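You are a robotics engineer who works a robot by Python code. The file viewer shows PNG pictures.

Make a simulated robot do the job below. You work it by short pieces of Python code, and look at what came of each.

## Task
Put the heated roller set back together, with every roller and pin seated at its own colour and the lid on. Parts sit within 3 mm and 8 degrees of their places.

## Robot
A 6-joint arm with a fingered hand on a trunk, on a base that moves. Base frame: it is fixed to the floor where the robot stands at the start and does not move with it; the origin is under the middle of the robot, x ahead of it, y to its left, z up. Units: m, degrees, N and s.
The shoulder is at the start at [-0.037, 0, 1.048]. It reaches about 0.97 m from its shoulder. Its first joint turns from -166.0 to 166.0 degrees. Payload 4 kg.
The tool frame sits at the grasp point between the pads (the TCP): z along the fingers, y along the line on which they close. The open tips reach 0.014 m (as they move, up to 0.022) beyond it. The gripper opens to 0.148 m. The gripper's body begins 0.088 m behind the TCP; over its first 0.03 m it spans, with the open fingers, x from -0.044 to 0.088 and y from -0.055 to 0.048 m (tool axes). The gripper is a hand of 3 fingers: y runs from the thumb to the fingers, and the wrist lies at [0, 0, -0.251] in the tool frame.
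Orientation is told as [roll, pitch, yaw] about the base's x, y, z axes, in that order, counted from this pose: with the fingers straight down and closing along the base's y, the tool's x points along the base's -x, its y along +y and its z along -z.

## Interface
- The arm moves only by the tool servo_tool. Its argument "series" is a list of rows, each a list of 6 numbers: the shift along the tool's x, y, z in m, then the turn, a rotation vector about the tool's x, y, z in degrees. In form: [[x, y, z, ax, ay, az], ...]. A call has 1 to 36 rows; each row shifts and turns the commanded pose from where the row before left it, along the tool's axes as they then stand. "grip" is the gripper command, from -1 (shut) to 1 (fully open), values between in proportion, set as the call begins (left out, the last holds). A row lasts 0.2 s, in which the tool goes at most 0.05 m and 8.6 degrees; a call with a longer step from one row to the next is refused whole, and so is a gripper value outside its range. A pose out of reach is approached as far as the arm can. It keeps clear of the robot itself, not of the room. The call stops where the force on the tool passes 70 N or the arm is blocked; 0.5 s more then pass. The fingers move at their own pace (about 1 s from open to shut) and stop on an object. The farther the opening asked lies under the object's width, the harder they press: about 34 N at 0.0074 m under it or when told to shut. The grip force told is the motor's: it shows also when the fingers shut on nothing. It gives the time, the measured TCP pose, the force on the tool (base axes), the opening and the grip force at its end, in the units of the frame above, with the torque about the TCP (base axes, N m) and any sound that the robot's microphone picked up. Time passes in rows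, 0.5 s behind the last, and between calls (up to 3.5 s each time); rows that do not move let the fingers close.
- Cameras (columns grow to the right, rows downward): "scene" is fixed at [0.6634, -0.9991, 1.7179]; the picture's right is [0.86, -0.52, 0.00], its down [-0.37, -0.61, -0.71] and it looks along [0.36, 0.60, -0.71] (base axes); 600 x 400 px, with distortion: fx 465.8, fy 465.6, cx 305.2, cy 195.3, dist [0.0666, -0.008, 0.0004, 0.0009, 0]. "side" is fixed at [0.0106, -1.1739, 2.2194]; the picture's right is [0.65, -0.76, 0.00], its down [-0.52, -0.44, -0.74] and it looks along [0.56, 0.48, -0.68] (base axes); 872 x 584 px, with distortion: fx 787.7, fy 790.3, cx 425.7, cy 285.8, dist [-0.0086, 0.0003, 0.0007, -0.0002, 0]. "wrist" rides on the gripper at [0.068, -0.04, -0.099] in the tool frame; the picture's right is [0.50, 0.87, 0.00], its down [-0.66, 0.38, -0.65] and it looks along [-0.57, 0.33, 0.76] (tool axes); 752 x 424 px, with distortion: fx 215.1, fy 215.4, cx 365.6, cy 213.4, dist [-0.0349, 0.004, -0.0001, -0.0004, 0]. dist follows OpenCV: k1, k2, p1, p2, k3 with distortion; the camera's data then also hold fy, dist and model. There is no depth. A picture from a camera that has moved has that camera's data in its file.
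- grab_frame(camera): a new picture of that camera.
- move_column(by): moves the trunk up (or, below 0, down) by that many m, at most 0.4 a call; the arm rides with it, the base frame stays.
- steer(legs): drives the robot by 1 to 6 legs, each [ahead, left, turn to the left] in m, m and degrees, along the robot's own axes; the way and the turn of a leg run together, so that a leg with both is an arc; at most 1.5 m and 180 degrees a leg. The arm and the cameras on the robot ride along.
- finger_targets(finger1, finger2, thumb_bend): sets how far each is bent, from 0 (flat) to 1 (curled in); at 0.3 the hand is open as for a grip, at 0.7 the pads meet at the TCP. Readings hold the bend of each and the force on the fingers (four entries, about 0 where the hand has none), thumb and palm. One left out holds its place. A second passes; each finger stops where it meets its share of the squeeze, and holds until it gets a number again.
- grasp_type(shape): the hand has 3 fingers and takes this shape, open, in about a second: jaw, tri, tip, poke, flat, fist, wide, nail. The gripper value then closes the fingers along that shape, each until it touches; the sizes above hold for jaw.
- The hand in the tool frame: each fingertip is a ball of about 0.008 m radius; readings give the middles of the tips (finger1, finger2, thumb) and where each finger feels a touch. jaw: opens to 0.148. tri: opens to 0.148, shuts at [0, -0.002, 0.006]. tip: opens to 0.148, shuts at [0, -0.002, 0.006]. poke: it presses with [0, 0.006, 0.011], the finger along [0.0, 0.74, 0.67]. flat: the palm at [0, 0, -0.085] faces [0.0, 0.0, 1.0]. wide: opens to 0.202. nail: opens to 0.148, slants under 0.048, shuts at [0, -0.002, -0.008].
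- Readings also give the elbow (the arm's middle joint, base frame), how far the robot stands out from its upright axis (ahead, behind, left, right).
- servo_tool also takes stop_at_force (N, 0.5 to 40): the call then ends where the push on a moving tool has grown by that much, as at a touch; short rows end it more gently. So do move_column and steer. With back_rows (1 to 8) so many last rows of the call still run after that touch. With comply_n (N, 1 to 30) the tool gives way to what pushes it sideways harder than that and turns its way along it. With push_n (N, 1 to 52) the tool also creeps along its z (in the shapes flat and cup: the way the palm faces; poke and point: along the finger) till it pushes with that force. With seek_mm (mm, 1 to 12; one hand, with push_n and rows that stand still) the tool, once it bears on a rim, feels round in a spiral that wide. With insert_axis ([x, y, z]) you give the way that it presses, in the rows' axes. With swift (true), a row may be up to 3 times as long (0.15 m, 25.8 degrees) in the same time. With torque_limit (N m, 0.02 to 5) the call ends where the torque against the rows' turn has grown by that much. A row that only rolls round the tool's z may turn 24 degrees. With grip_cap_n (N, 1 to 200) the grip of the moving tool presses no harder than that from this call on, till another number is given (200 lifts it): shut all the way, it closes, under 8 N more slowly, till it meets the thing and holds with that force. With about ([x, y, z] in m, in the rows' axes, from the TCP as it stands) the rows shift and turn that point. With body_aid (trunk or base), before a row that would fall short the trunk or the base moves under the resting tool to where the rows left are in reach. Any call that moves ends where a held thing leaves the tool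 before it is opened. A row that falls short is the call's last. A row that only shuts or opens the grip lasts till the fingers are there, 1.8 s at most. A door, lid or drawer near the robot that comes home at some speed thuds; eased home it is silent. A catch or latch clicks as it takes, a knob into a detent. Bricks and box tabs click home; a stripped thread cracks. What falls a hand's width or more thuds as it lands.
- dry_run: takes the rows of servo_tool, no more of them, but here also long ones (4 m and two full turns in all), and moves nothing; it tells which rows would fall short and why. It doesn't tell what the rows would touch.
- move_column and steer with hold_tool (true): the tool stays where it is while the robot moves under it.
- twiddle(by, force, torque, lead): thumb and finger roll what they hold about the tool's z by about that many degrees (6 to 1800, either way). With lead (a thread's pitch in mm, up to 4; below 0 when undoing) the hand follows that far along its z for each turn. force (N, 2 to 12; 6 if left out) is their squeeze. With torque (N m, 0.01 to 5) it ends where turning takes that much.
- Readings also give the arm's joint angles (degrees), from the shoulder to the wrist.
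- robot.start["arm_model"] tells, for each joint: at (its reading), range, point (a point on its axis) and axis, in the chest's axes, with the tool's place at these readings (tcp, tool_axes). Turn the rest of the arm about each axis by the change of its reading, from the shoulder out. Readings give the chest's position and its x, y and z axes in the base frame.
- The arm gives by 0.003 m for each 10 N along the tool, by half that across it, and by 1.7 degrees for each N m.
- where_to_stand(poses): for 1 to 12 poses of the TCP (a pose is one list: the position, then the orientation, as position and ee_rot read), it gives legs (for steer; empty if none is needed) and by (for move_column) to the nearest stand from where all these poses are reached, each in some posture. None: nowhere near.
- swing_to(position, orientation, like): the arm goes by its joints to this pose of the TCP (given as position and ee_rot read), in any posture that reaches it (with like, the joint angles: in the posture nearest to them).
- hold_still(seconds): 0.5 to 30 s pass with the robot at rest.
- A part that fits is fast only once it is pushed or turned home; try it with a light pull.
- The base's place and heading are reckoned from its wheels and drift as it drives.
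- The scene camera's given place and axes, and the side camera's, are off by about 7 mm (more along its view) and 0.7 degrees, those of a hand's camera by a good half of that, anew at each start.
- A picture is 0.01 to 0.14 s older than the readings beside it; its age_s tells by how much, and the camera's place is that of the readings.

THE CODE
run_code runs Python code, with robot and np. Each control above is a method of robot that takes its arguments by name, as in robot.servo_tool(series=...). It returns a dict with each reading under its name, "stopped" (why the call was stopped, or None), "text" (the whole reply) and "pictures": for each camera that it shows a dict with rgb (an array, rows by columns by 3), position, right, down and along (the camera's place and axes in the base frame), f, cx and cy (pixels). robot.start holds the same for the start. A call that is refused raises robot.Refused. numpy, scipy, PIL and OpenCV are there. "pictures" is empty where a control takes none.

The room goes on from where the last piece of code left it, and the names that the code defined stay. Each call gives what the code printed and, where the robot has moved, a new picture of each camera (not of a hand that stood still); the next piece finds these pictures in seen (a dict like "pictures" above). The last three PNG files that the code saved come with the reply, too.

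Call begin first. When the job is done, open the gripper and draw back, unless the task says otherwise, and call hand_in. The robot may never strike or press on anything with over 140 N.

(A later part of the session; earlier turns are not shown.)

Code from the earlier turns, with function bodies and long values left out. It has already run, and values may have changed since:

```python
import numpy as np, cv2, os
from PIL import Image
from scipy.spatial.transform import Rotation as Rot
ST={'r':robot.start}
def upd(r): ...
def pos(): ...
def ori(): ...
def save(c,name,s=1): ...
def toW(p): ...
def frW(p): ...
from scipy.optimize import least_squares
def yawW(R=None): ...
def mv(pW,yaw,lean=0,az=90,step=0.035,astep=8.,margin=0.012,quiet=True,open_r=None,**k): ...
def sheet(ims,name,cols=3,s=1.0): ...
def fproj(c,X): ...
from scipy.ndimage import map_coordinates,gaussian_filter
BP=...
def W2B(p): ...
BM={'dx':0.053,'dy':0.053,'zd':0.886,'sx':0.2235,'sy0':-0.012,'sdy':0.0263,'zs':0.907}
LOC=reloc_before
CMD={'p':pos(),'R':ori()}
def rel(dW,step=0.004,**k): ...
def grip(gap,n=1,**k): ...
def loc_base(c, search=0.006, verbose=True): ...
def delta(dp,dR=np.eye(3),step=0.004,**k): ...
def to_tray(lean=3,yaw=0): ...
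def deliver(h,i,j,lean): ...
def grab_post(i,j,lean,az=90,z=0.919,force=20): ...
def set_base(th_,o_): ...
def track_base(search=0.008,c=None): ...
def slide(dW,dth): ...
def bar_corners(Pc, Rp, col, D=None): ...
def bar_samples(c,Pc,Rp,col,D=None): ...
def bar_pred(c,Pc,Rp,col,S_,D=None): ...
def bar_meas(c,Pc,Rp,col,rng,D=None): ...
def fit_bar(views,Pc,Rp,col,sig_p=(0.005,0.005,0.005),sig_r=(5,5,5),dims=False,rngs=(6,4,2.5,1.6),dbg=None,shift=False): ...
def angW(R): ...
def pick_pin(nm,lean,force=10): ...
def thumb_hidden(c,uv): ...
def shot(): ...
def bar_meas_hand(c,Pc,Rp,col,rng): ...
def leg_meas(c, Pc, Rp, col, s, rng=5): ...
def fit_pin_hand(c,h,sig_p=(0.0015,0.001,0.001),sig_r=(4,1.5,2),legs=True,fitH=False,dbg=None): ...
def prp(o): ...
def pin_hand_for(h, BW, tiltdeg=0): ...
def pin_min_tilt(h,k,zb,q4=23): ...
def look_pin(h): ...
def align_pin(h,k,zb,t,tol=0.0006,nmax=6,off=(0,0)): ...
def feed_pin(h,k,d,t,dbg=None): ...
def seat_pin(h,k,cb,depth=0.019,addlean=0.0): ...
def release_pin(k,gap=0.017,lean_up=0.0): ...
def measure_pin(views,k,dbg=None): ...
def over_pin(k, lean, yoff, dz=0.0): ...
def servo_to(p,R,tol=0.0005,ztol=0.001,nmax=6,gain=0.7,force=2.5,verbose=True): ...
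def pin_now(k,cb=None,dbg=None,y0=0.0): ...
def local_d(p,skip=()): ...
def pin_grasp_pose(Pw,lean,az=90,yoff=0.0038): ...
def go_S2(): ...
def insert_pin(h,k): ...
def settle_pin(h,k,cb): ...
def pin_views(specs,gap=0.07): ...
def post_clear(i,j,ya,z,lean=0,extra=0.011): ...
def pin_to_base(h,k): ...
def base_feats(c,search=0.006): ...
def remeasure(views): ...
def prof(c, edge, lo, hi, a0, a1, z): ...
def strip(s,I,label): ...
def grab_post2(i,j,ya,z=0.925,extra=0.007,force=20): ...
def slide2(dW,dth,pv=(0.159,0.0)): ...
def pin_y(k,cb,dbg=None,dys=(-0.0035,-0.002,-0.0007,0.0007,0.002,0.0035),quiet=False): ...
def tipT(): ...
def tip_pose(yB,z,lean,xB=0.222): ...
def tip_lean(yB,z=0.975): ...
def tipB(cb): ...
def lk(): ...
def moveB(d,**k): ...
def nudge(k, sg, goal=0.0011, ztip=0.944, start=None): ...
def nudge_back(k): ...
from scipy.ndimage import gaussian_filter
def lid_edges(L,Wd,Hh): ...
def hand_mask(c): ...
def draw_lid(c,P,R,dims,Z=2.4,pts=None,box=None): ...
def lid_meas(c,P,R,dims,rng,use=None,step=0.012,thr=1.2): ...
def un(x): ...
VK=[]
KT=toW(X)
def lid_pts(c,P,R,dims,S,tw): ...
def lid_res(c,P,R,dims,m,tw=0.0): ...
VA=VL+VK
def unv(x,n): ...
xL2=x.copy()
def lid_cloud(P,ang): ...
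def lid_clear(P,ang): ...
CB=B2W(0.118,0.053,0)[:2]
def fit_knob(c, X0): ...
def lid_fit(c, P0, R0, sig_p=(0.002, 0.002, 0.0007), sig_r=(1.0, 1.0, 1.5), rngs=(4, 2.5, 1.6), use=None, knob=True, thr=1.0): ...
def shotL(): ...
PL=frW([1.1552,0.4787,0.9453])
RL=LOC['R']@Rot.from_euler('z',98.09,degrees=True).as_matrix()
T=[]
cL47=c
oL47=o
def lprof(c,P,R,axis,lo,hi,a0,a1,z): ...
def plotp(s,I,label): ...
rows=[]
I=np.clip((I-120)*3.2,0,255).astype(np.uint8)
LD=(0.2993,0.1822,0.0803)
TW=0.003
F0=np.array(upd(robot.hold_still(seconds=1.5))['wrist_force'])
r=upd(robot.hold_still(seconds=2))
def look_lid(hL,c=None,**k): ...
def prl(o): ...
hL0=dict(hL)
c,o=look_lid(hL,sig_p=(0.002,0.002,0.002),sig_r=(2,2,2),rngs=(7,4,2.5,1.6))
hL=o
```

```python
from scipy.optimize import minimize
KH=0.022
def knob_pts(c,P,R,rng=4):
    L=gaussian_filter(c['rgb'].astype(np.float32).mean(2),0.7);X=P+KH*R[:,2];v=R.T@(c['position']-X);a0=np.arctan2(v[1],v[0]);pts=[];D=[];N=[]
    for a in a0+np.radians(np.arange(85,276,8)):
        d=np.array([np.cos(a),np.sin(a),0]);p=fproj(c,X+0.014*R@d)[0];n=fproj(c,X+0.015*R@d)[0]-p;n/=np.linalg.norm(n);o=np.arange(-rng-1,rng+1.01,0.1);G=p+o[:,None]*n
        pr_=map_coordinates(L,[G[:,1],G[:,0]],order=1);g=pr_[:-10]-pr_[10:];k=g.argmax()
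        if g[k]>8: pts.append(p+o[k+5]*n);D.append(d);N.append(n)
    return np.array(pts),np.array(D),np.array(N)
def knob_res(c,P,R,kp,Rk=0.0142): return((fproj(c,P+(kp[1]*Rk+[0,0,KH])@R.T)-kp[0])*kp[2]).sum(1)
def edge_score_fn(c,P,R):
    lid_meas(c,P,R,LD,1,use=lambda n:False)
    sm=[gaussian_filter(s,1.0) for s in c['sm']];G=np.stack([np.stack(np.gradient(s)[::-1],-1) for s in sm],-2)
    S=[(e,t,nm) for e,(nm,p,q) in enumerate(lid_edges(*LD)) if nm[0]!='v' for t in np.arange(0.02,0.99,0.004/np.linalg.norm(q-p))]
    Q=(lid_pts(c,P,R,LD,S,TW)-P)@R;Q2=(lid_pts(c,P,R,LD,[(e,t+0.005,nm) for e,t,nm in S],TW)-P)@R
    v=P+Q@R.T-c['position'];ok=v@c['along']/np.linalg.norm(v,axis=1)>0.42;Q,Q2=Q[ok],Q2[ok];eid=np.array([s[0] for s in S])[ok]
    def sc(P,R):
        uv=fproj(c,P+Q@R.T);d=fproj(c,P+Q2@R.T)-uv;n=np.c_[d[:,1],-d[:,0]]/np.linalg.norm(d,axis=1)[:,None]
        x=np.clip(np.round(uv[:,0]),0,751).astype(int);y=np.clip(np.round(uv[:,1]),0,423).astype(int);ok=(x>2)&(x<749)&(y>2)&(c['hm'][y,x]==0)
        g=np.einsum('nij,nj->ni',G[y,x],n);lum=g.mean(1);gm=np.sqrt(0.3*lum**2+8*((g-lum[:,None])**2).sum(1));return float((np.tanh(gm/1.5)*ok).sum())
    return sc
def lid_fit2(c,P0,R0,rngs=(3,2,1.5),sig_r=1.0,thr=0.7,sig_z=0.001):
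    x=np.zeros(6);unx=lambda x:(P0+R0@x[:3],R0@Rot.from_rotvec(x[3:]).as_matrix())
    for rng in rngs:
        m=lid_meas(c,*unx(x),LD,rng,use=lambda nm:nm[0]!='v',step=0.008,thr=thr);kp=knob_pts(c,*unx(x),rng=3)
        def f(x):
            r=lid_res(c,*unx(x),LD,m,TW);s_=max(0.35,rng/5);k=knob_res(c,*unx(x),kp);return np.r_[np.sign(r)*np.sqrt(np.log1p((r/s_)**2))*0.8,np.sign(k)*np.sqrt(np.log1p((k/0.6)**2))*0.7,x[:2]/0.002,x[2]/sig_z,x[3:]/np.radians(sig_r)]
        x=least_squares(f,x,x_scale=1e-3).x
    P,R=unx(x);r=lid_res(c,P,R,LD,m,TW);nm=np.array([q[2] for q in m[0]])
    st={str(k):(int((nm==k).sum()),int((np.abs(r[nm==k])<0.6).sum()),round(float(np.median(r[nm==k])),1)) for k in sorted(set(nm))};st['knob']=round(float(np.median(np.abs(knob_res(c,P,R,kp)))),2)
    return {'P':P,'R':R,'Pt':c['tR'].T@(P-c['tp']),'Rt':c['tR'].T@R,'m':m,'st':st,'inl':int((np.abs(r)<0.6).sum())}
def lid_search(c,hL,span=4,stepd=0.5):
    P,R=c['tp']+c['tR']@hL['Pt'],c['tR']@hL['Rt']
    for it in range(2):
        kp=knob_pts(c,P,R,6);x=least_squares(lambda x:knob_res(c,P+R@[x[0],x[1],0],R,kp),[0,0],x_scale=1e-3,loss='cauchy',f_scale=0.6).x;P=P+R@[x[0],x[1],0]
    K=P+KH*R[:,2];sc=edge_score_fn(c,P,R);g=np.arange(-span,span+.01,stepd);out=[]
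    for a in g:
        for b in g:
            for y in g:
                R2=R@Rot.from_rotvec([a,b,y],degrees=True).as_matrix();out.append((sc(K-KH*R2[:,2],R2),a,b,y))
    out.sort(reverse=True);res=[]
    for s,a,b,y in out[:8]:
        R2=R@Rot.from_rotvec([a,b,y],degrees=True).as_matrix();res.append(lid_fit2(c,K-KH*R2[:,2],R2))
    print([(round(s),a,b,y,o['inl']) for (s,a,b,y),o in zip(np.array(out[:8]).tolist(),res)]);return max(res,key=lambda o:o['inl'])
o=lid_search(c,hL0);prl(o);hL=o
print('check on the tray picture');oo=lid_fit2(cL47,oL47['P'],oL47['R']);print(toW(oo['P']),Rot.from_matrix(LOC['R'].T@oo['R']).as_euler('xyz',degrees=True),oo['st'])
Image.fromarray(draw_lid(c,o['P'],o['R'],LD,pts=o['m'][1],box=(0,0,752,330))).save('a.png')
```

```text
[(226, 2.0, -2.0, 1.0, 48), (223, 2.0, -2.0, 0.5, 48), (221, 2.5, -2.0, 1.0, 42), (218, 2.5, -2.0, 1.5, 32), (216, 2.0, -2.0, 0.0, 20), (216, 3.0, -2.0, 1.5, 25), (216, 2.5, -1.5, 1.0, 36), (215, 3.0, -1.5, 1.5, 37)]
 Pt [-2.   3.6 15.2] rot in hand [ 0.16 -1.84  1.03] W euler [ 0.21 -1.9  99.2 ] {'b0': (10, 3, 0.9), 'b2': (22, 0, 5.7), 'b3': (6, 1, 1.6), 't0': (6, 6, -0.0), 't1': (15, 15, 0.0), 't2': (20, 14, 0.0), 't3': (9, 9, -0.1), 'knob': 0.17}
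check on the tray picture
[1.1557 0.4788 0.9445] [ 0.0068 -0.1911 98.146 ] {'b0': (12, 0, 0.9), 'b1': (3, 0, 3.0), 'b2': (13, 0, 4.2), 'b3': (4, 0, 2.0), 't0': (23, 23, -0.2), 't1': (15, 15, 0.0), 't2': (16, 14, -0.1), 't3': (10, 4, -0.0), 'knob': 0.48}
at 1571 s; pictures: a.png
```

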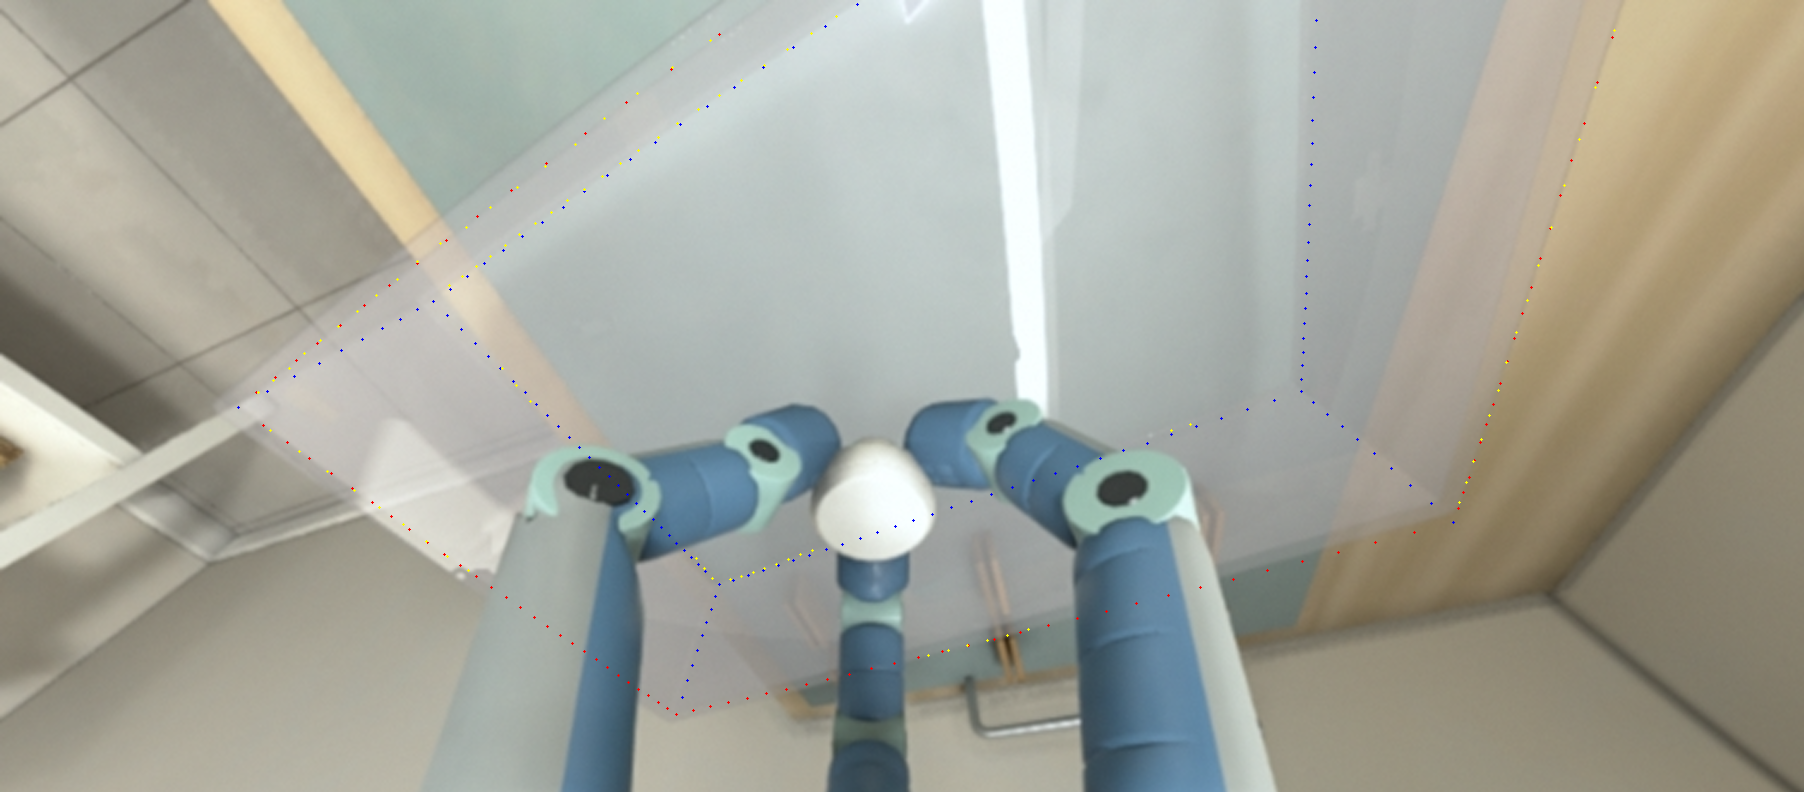

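```python
def lid_meas(c,P,R,dims,rng,use=None,step=0.012,thr=1.2):
    if 'sm' not in c: c['sm']=[gaussian_filter(c['rgb'][...,i].astype(np.float32),0.8) for i in range(3)];c['hm']=hand_mask(c)
    S=[];M=[];N=[];o=np.arange(-rng-2,rng+2.01,0.2)
    for e,(nm,p,q) in enumerate(lid_edges(*dims)):
        if use is not None and not use(nm): continue
        ln=np.linalg.norm(q-p);p2,q2=lid_pts(c,P,R,dims,[(e,0,nm),(e,1,nm)],TW)
        for t in np.arange(0.008,ln-0.005,step)/ln:
            ts=t+np.linspace(-0.004,0.004,9)/ln;X=p2+(q2-p2)*ts[:,None];v=X[4]-c['position']
            if v@c['along']/np.linalg.norm(v)<0.42: continue
            uv=fproj(c,X);d=uv[-1]-uv[0]
            if np.linalg.norm(d)<1.5 or not(6<uv[4,0]<745 and 6<uv[4,1]<417): continue
            d/=np.linalg.norm(d);n=np.array([d[1],-d[0]]);G=uv[:,None]+o[None,:,None]*n
            if map_coordinates(c['hm'],[G[4,:,1],G[4,:,0]],order=0,mode='nearest').any(): continue
            pr_=np.stack([map_coordinates(s,[G[...,1],G[...,0]],order=1,mode='nearest').mean(0) for s in c['sm']],-1)
            g=(pr_[10:]-pr_[:-10])/2;lum=g.mean(1);gm=np.sqrt(0.3*lum**2+8*((g-lum[:,None])**2).sum(1))[5:-5];oo=o[10:-10]
            k=gm.argmax()
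            if gm[k]<thr or k in(0,len(gm)-1): continue
            kk=np.arange(max(0,k-5),min(len(gm),k+6));w=np.clip(gm[kk]-0.8*gm[k],0,None);of=(oo[kk]*w).sum()/w.sum()
            S.append((e,t,nm));M.append(uv[4]+of*n);N.append(n)
    return S,np.array(M).reshape(-1,2),np.array(N).reshape(-1,2)
def draw_lid2(c,o,Z=2.4,box=(0,0,752,330),gain=1.6):
    I=cv2.resize(np.clip((c['rgb'].astype(np.float32)-150)*gain+140,0,255).astype(np.uint8),None,fx=Z,fy=Z,interpolation=cv2.INTER_CUBIC)
    S=[(e,t,nm) for e,(nm,p,q) in enumerate(lid_edges(*LD)) if nm[0]!='v' for t in np.linspace(0.01,0.99,25)];X=lid_pts(c,o['P'],o['R'],LD,S,TW);v=X-c['position'];ok=v@c['along']/np.linalg.norm(v,axis=1)>0.4
    for uv,s,k in zip(fproj(c,X),S,ok):
        if k: cv2.circle(I,tuple(((uv+0.5)*Z).astype(int)),1,(255,0,0) if s[2][0]=='t' else (0,0,255),-1)
    for uv in o['m'][1]: cv2.circle(I,tuple(((uv+0.5)*Z).astype(int)),1,(255,255,0),-1)
    return I[int(box[1]*Z):int(box[3]*Z),int(box[0]*Z):int(box[2]*Z)]
def lid_search(c,hL,span=2.5,stepd=0.5,dzs=(0,0.001,0.002,0.003,0.004,0.005)):
    P0,R=c['tp']+c['tR']@hL['Pt'],c['tR']@hL['Rt'];out=[];g=np.arange(-span,span+.01,stepd);sc=edge_score_fn(c,P0,R)
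    for dz in dzs:
        P=P0+dz*R[:,2]
        for it in range(2):
            kp=knob_pts(c,P,R,6);x=least_squares(lambda x:knob_res(c,P+R@[x[0],x[1],0],R,kp),[0,0],x_scale=1e-3,loss='cauchy',f_scale=0.6).x;P=P+R@[x[0],x[1],0]
        K=P+KH*R[:,2]
        for a in g:
            for b in g:
                for y in g:
                    R2=R@Rot.from_rotvec([a,b,y],degrees=True).as_matrix();out.append((sc(K-KH*R2[:,2],R2),a,b,y,dz,K-KH*R2[:,2],R2))
    out.sort(key=lambda t:-t[0]);res=[lid_fit2(c,t[5],t[6]) for t in out[:8]]
    print([(np.round(t[:5],3).tolist(),o['inl']) for t,o in zip(out[:8],res)]);return max(res,key=lambda o:o['inl'])
oo=lid_fit2(cL47,oL47['P'],oL47['R']);print('tray picture',toW(oo['P']),Rot.from_matrix(LOC['R'].T@oo['R']).as_euler('xyz',degrees=True),oo['st'])
o=lid_search(c,hL0);prl(o);hL=o
Image.fromarray(draw_lid2(c,o)).save('a.png')
```

```text
tray picture [1.1553 0.4785 0.945 ] [ 0.1008 -0.1147 98.0809] {'b0': (17, 6, 0.7), 'b1': (14, 12, 0.1), 'b2': (22, 17, 0.2), 'b3': (8, 7, 0.1), 't0': (23, 23, -0.0), 't1': (15, 14, -0.1), 't2': (18, 10, -0.1), 't3': (7, 3, -0.9), 'knob': 0.46}
[([252.049, 0.0, -0.5, 1.0, 0.004], 100), ([250.52, 0.5, -0.5, 1.0, 0.004], 100), ([247.996, 0.0, -0.5, 0.5, 0.004], 100), ([247.657, 0.5, -0.5, 1.5, 0.004], 100), ([246.849, 1.0, -1.0, 1.0, 0.003], 101), ([245.196, 0.5, -0.5, 1.0, 0.003], 100), ([244.692, 0.5, -0.5, 0.5, 0.003], 99), ([243.485, 0.5, -1.0, 1.0, 0.003], 100)]
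 Pt [ 0.6  1.6 12.9] rot in hand [ 0.28 -0.6   1.01] W euler [ 0.34 -0.66 99.19] {'b0': (14, 8, 0.6), 'b1': (15, 15, 0.2), 'b2': (22, 22, 0.1), 'b3': (5, 3, 0.3), 't0': (22, 22, 0.0), 't1': (14, 13, -0.2), 't2': (19, 14, -0.2), 't3': (7, 4, -0.3), 'knob': 0.68}
at 1571 s; pictures: a.png
```

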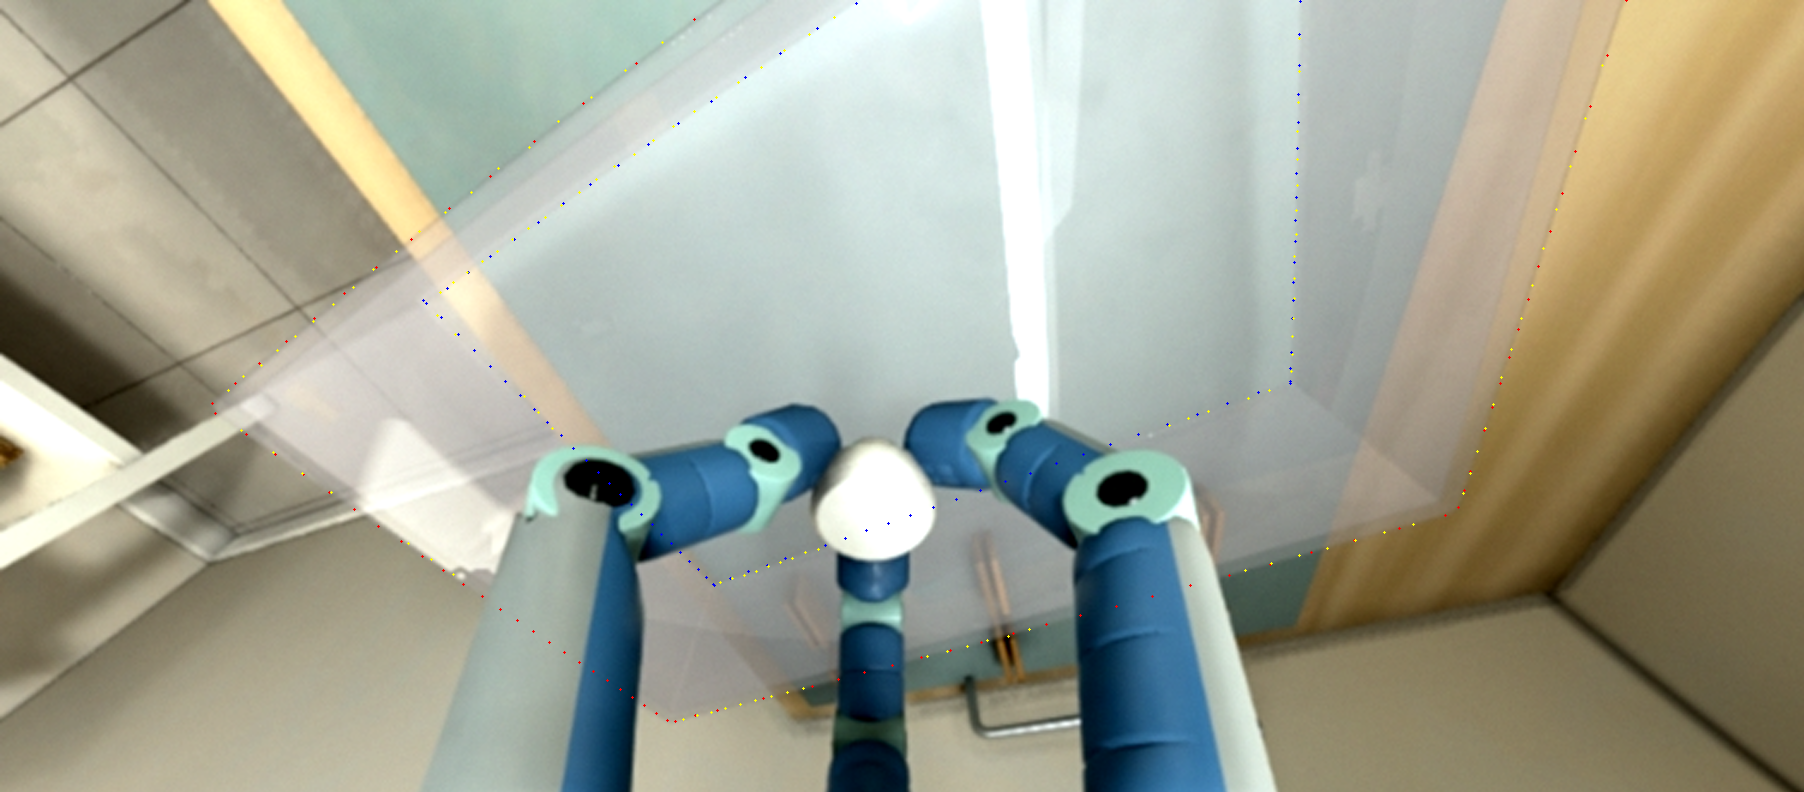

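```python
VA2=VA+[cL47];x=np.r_[1.1548,0.4785,0.945,np.radians(98.09),LD,TW,KH,0.0142,np.zeros(3*len(VA2))]
def unv2(x,n): return frW(x[:3])+x[10+3*n:13+3*n],LOC['R']@Rot.from_euler('z',x[3]).as_matrix(),tuple(x[4:7])
for n in range(8): x[10+3*n:13+3*n]=xL2[7+3*n:10+3*n]+frW(xL2[:3])-frW(x[:3])
for rng in(3,2,1.5):
    ms=[lid_meas(v,*unv2(x,n),rng,use=lambda nm:nm[0]!='v',step=0.01,thr=0.8) for n,v in enumerate(VA2)];kps={n:knob_pts(VA2[n],*unv2(x,n)[:2],3) for n in(1,3,4,5,6,7,8)}
    def f(x):
        r=[lid_res(v,*unv2(x,n),m,x[7]) for n,(v,m) in enumerate(zip(VA2,ms))]
        for n,kp in kps.items():
            P,R,_=unv2(x,n);r.append(((fproj(VA2[n],P+(kp[1]*x[9]+[0,0,x[8]])@R.T)-kp[0])*kp[2]).sum(1))
        r=np.concatenate(r);return np.r_[np.sign(r)*np.sqrt(np.log1p((r/0.35)**2)),x[10:]/0.0007]
    x=least_squares(f,x,x_scale=1e-3).x;print(x[:3],np.degrees(x[3]).round(2),(x[4:10]*1000).round(2))
xL3=x.copy()
# lift and turn
hL['psi0']=yawW(ori())[0]
rel([0,0,1.03-toW(pos())[2]],step=0.008)
mv((1.1543,0.49,1.03),30,0,90,step=0.01,astep=3.5)
c=shotL();o=lid_fit2(c,c['tp']+c['tR']@hL['Pt'],c['tR']@hL['Rt'],rngs=(4,2.5,1.5));prl(o);print(ST['r']['finger_gap'],ST['r']['finger forces'])
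Image.fromarray(draw_lid2(c,o)).save('a.png')
```

```text
[1.1553 0.4785 0.9436] 98.1 [300.75 183.14  80.34   2.76  24.5   13.63]
[1.1553 0.4785 0.9436] 98.12 [300.77 183.05  80.5    2.66  24.36  13.67]
[1.1553 0.4785 0.9436] 98.12 [300.76 183.06  80.46   2.7   24.36  13.67]
 Pt [ 0.6  2.2 12.6] rot in hand [ 0.22 -0.3   0.66] W euler [  0.22  -0.36 175.63] {'b0': (15, 7, 0.6), 'b1': (14, 11, 0.4), 'b2': (18, 13, 0.3), 'b3': (11, 4, 0.7), 't0': (22, 21, -0.1), 't1': (13, 11, -0.3), 't2': (19, 19, -0.1), 't3': (9, 8, -0.2), 'knob': 0.59}
0.0246 [20.9, 24.4, 0.0, 0.0, 17.5, 0.1]
at 1578 s; pictures: scene, wrist, side, a.png
```

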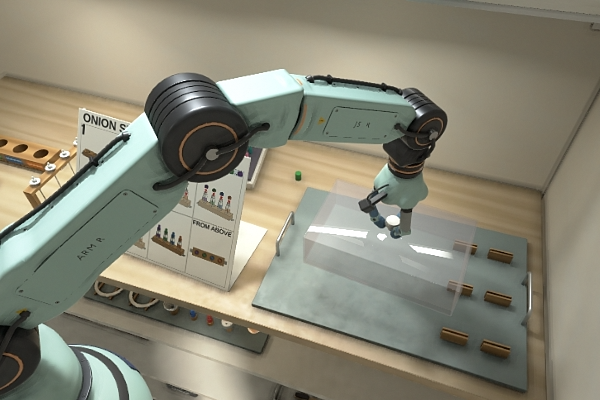

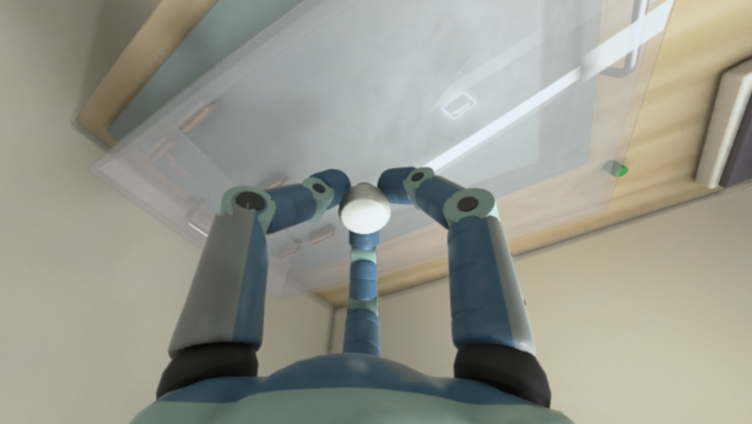

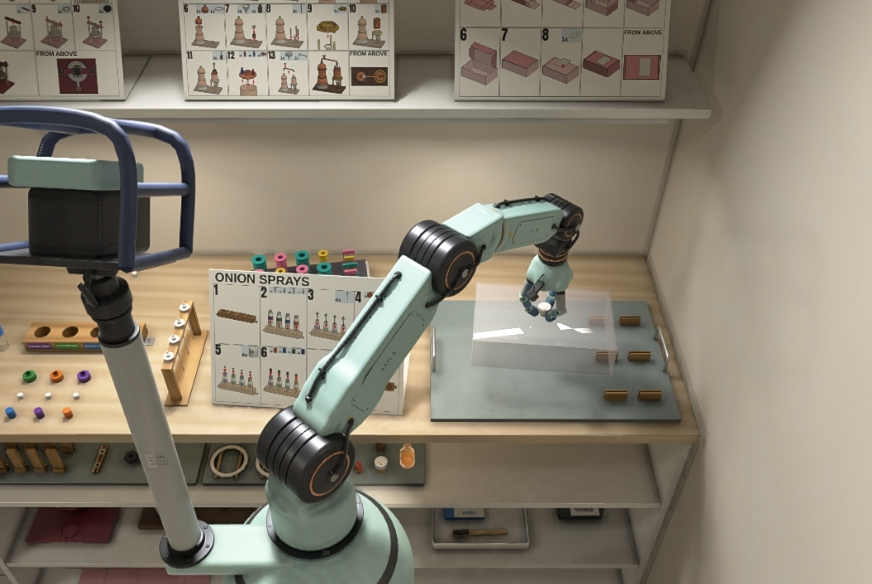

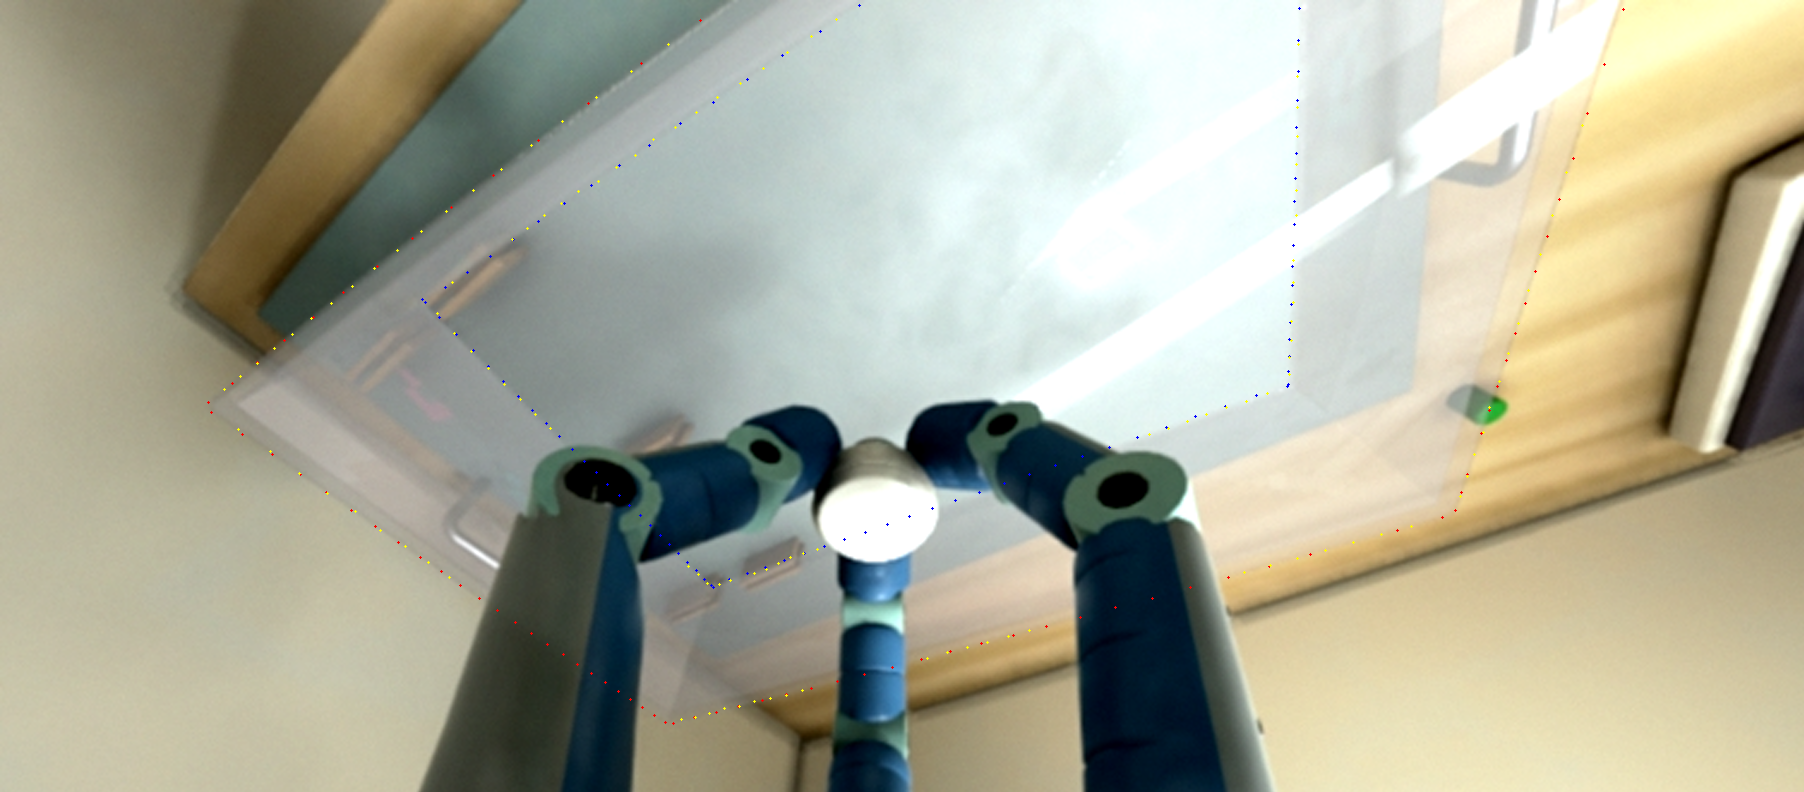

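```python
LD=(0.299,0.182,0.080);TW=0.0027;KH=0.023
def knob_res(c,P,R,kp,Rk=0.0136): return((fproj(c,P+(kp[1]*Rk+[0,0,KH])@R.T)-kp[0])*kp[2]).sum(1)
def lookL(hL,c=None,**k):
    c=c or shotL();return c,lid_fit2(c,c['tp']+c['tR']@hL['Pt'],c['tR']@hL['Rt'],**k)
c,o=lookL(o,c);prl(o);hL=o
for (u,w,z,ps) in[(1.10,0.575,1.03,27),(1.02,0.642,1.04,27),(0.93,0.68,1.053,33)]:
    print(lid_clear([u,w,z-0.013],ps+145.6));r=mv((u,w,z),ps,0,90,step=0.012,astep=3,stop_at_force=6)
    if r['stopped']: break
c,o=lookL(hL,rngs=(4,2.5,1.5));prl(o);hL=o;print(toW(pos()),r['finger_gap'])
```

```text
Pt [ 0.7  2.2 12.6] rot in hand [ 0.08 -0.23  0.65] W euler [  0.09  -0.29 175.61] {'b0': (16, 12, 0.1), 'b1': (14, 13, 0.0), 'b2': (19, 16, 0.1), 'b3': (11, 9, 0.3), 't0': (22, 19, -0.1), 't1': (13, 13, -0.0), 't2': (19, 19, -0.0), 't3': (9, 9, -0.1), 'knob': 0.54}
(0.095, 'sign')
(0.073, 'sign')
(0.043, 'sign')
 Pt [ 0.4  2.2 12.7] rot in hand [-0.23 -0.06  0.89] W euler [ -0.34   0.12 178.87] {'b0': (16, 16, 0.0), 'b1': (11, 11, -0.1), 'b2': (21, 16, 0.0), 'b3': (10, 9, 0.2), 't0': (22, 22, -0.1), 't1': (14, 13, 0.1), 't2': (20, 20, -0.0), 't3': (9, 9, -0.1), 'knob': 0.22}
[0.9296 0.68   1.0528] 0.0242
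at 1591 s; pictures: scene, wrist, side
```

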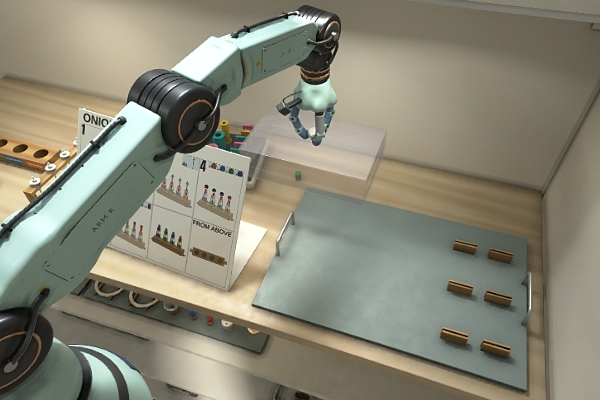

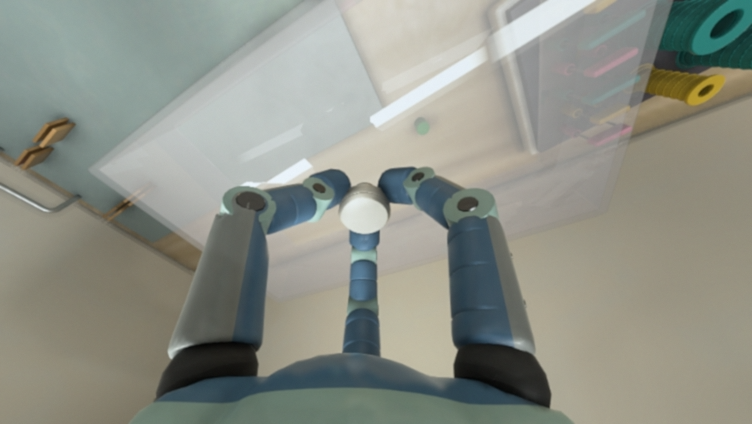

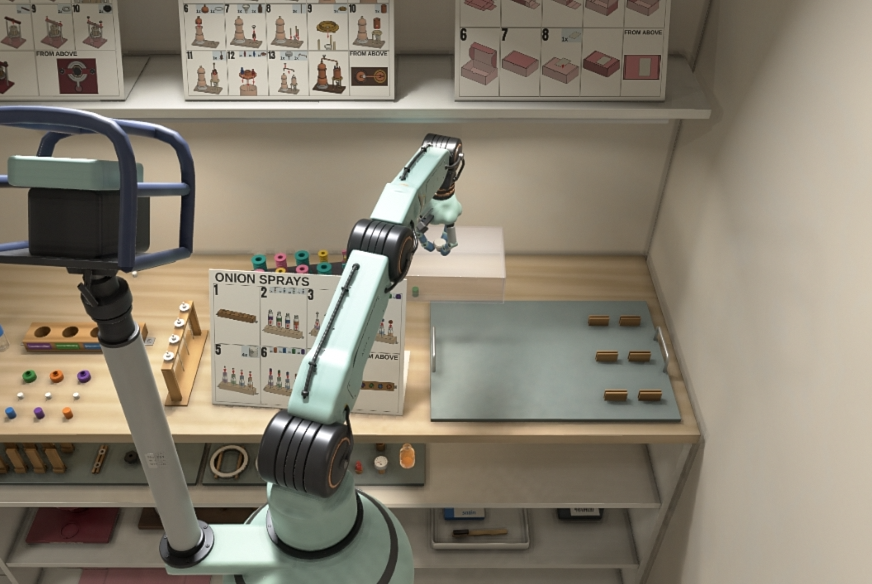

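```python
def rimz(o): 
    X=o['P']+np.array([[a*LD[0]/2,b*LD[1]/2,-LD[2]] for a in(-1,1) for b in(-1,1)])@o['R'].T;return X[:,2].round(4)
print(rimz(o))
for (u,w,z,ps) in[(0.80,0.70,1.054,39),(CB[0],CB[1]-0.004,1.054,43.4)]:
    print(lid_clear([u,w,z-0.013],ps+145.8));r=mv((u,w,z),ps,0,90,step=0.010,astep=3,stop_at_force=4)
    if r['stopped']: break
c,o=lookL(hL,rngs=(3,2,1.5));prl(o);print(toW(pos()),r['finger_gap'],rimz(o),ST['r']['joint angles'])
cb=loc_base(c);print(cb and cb['feats'])
Image.fromarray(draw_lid2(c,o)).save('a.png')
```

```text
[0.9609 0.9598 0.9603 0.9592]
(0.047, 'sign')
(0.056, 'sign')
 Pt [ 0.6  2.  12.5] rot in hand [-0.45 -0.02  1.  ] W euler [  -0.75   -0.09 -170.51] {'b0': (16, 16, 0.0), 'b1': (14, 14, -0.0), 'b2': (20, 20, -0.0), 'b3': (9, 8, 0.1), 't0': (22, 22, -0.1), 't1': (14, 14, 0.0), 't2': (20, 20, -0.0), 't3': (9, 9, -0.0), 'knob': 0.76}
[0.6068 0.7133 1.0532] 0.0242 [0.9624 0.96   0.9628 0.9605] [-7.8, 60.3, 0.0, 31.2, -0.5, 84.5, -34.6]
 base fit 8 / 9 med px 0.08 shift mm [-1.  -0.4  1.3] rot [-0.01 -0.01  0.1 ]
[(('top', 0, 2), 0.1), (('top', 0, 1), 2.04), (('top', 1, 2), 0.04), (('top', 1, 1), 0.04), (('top', 1, 0), 0.37), (('top', 2, 1), 0.35), (('top', 2, 0), 0.08), (('top', 3, 1), 0.04), (('top', 3, 0), 0.02)]
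at 1605 s; pictures: scene, wrist, side, a.png
```

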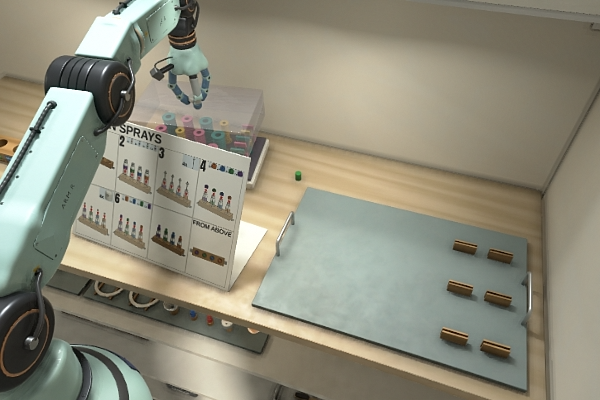

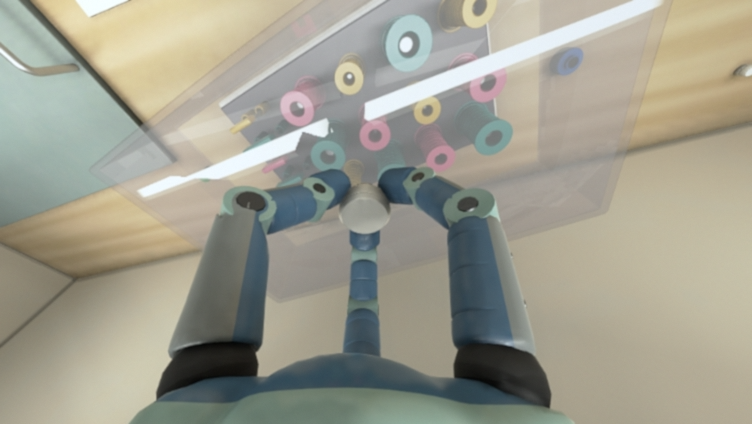

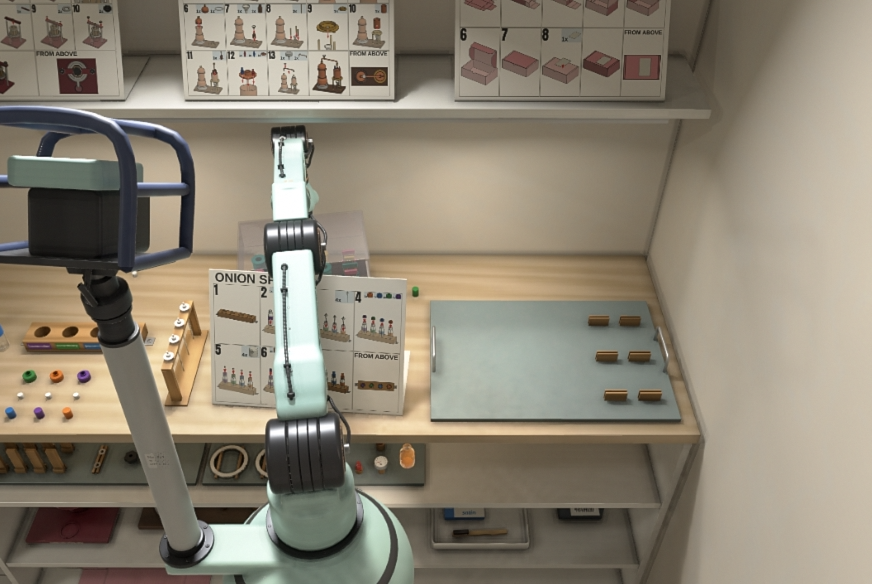

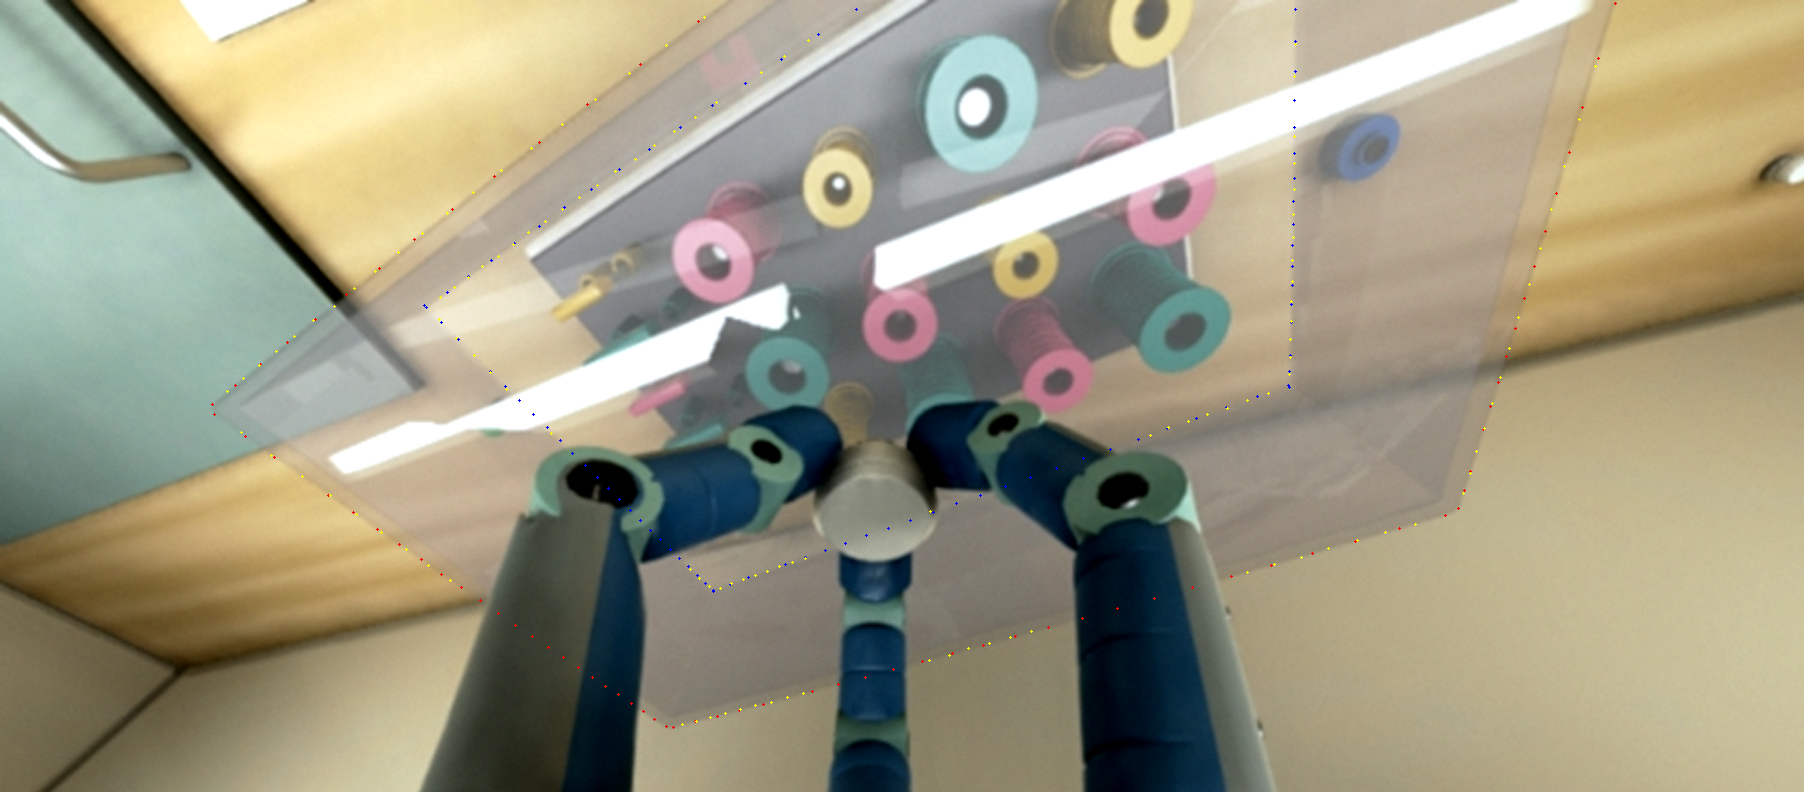

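```python
DC=np.array([0.118,0.053])
def lid_state(verbose=True):
    global hL
    c,o=lookL(hL,rngs=(3,2,1.5))
    if o['inl']<60: c,o=c,lid_search(c,hL,span=1.5,dzs=(-0.001,0,0.001))
    hL=o;cb=loc_base(c,search=0.004,verbose=False)
    if cb is None or cb['nfeat']<4: raise RuntimeError('base fit poor')
    P=cb['tp']+cb['tR']@o['Pt'];R=cb['tR']@o['Rt'];rim=W2B(toW(P-LD[2]*R[:,2]));RB=Rot.from_euler('z',-BP['th']).as_matrix()@LOC['R'].T@R@Rot.from_euler('z',180,degrees=True).as_matrix()
    rv=Rot.from_matrix(RB).as_rotvec(degrees=True);e=rim-[*DC,BM['zd']]
    if verbose: print('  rim off',(e*1000).round(1),'rot',rv.round(2),'inl',o['inl'],'nf',cb['nfeat'],'F',ST['r']['wrist_force'])
    return {'c':c,'cb':cb,'o':o,'e':e,'rv':rv,'P':P,'R':R}
def lid_goto(s,e,rv=(0,0,0),gain=1.0,step=0.004,**k):
    # move so that the rim's centre is at offset e from the deck's centre, with rotation rv in base axes
    Rb=LOC['R']@Rot.from_euler('z',BP['th']).as_matrix();drv=(np.array(rv,float)-s['rv'])*gain;dR=Rb@Rot.from_rotvec(drv,degrees=True).as_matrix()@Rb.T
    de=(np.array(e,float)-s['e']);de[:2]*=gain;arm=(s['P']-LD[2]*s['R'][:,2])-s['cb']['tp'];dp=Rb@de-(dR@arm-arm)
    return delta(dp,dR,step=step,**k)
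s=lid_state()
for z,ey in((0.07,-0.002),(0.04,0),(0.015,0),(0.006,0)):
    r=lid_goto(s,[0,ey,z],step=0.005,stop_at_force=2.5);s=lid_state()
    if r['stopped']: print(r['stopped']);break
Image.fromarray(draw_lid2(s['c'],s['o'])).save('a.png')
```

```text
rim off [-3.6 -2.2 76. ] rot [0.75 0.07 0.31] inl 122 nf 8 F [-0.2, 0.7, -2.5]
  rim off [ 0.3 -2.1 69.4] rot [-0.03 -0.17  0.32] inl 124 nf 8 F [-0.3, -0.3, -2.5]
  rim off [ 0.9  0.1 40.1] rot [ 0.07 -0.06 -0.17] inl 107 nf 7 F [-0.5, -0.6, -2.0]
  rim off [ 0.3 -0.5 14.4] rot [-0.03 -0.19 -0.17] inl 104 nf 5 F [-0.1, 0.3, -2.1]
  rim off [-0.3 -1.2  5.5] rot [-0.16  0.34 -0.17] inl 98 nf 5 F [0.7, -0.5, -2.1]
at 1611 s; pictures: scene, wrist, side, a.png
```

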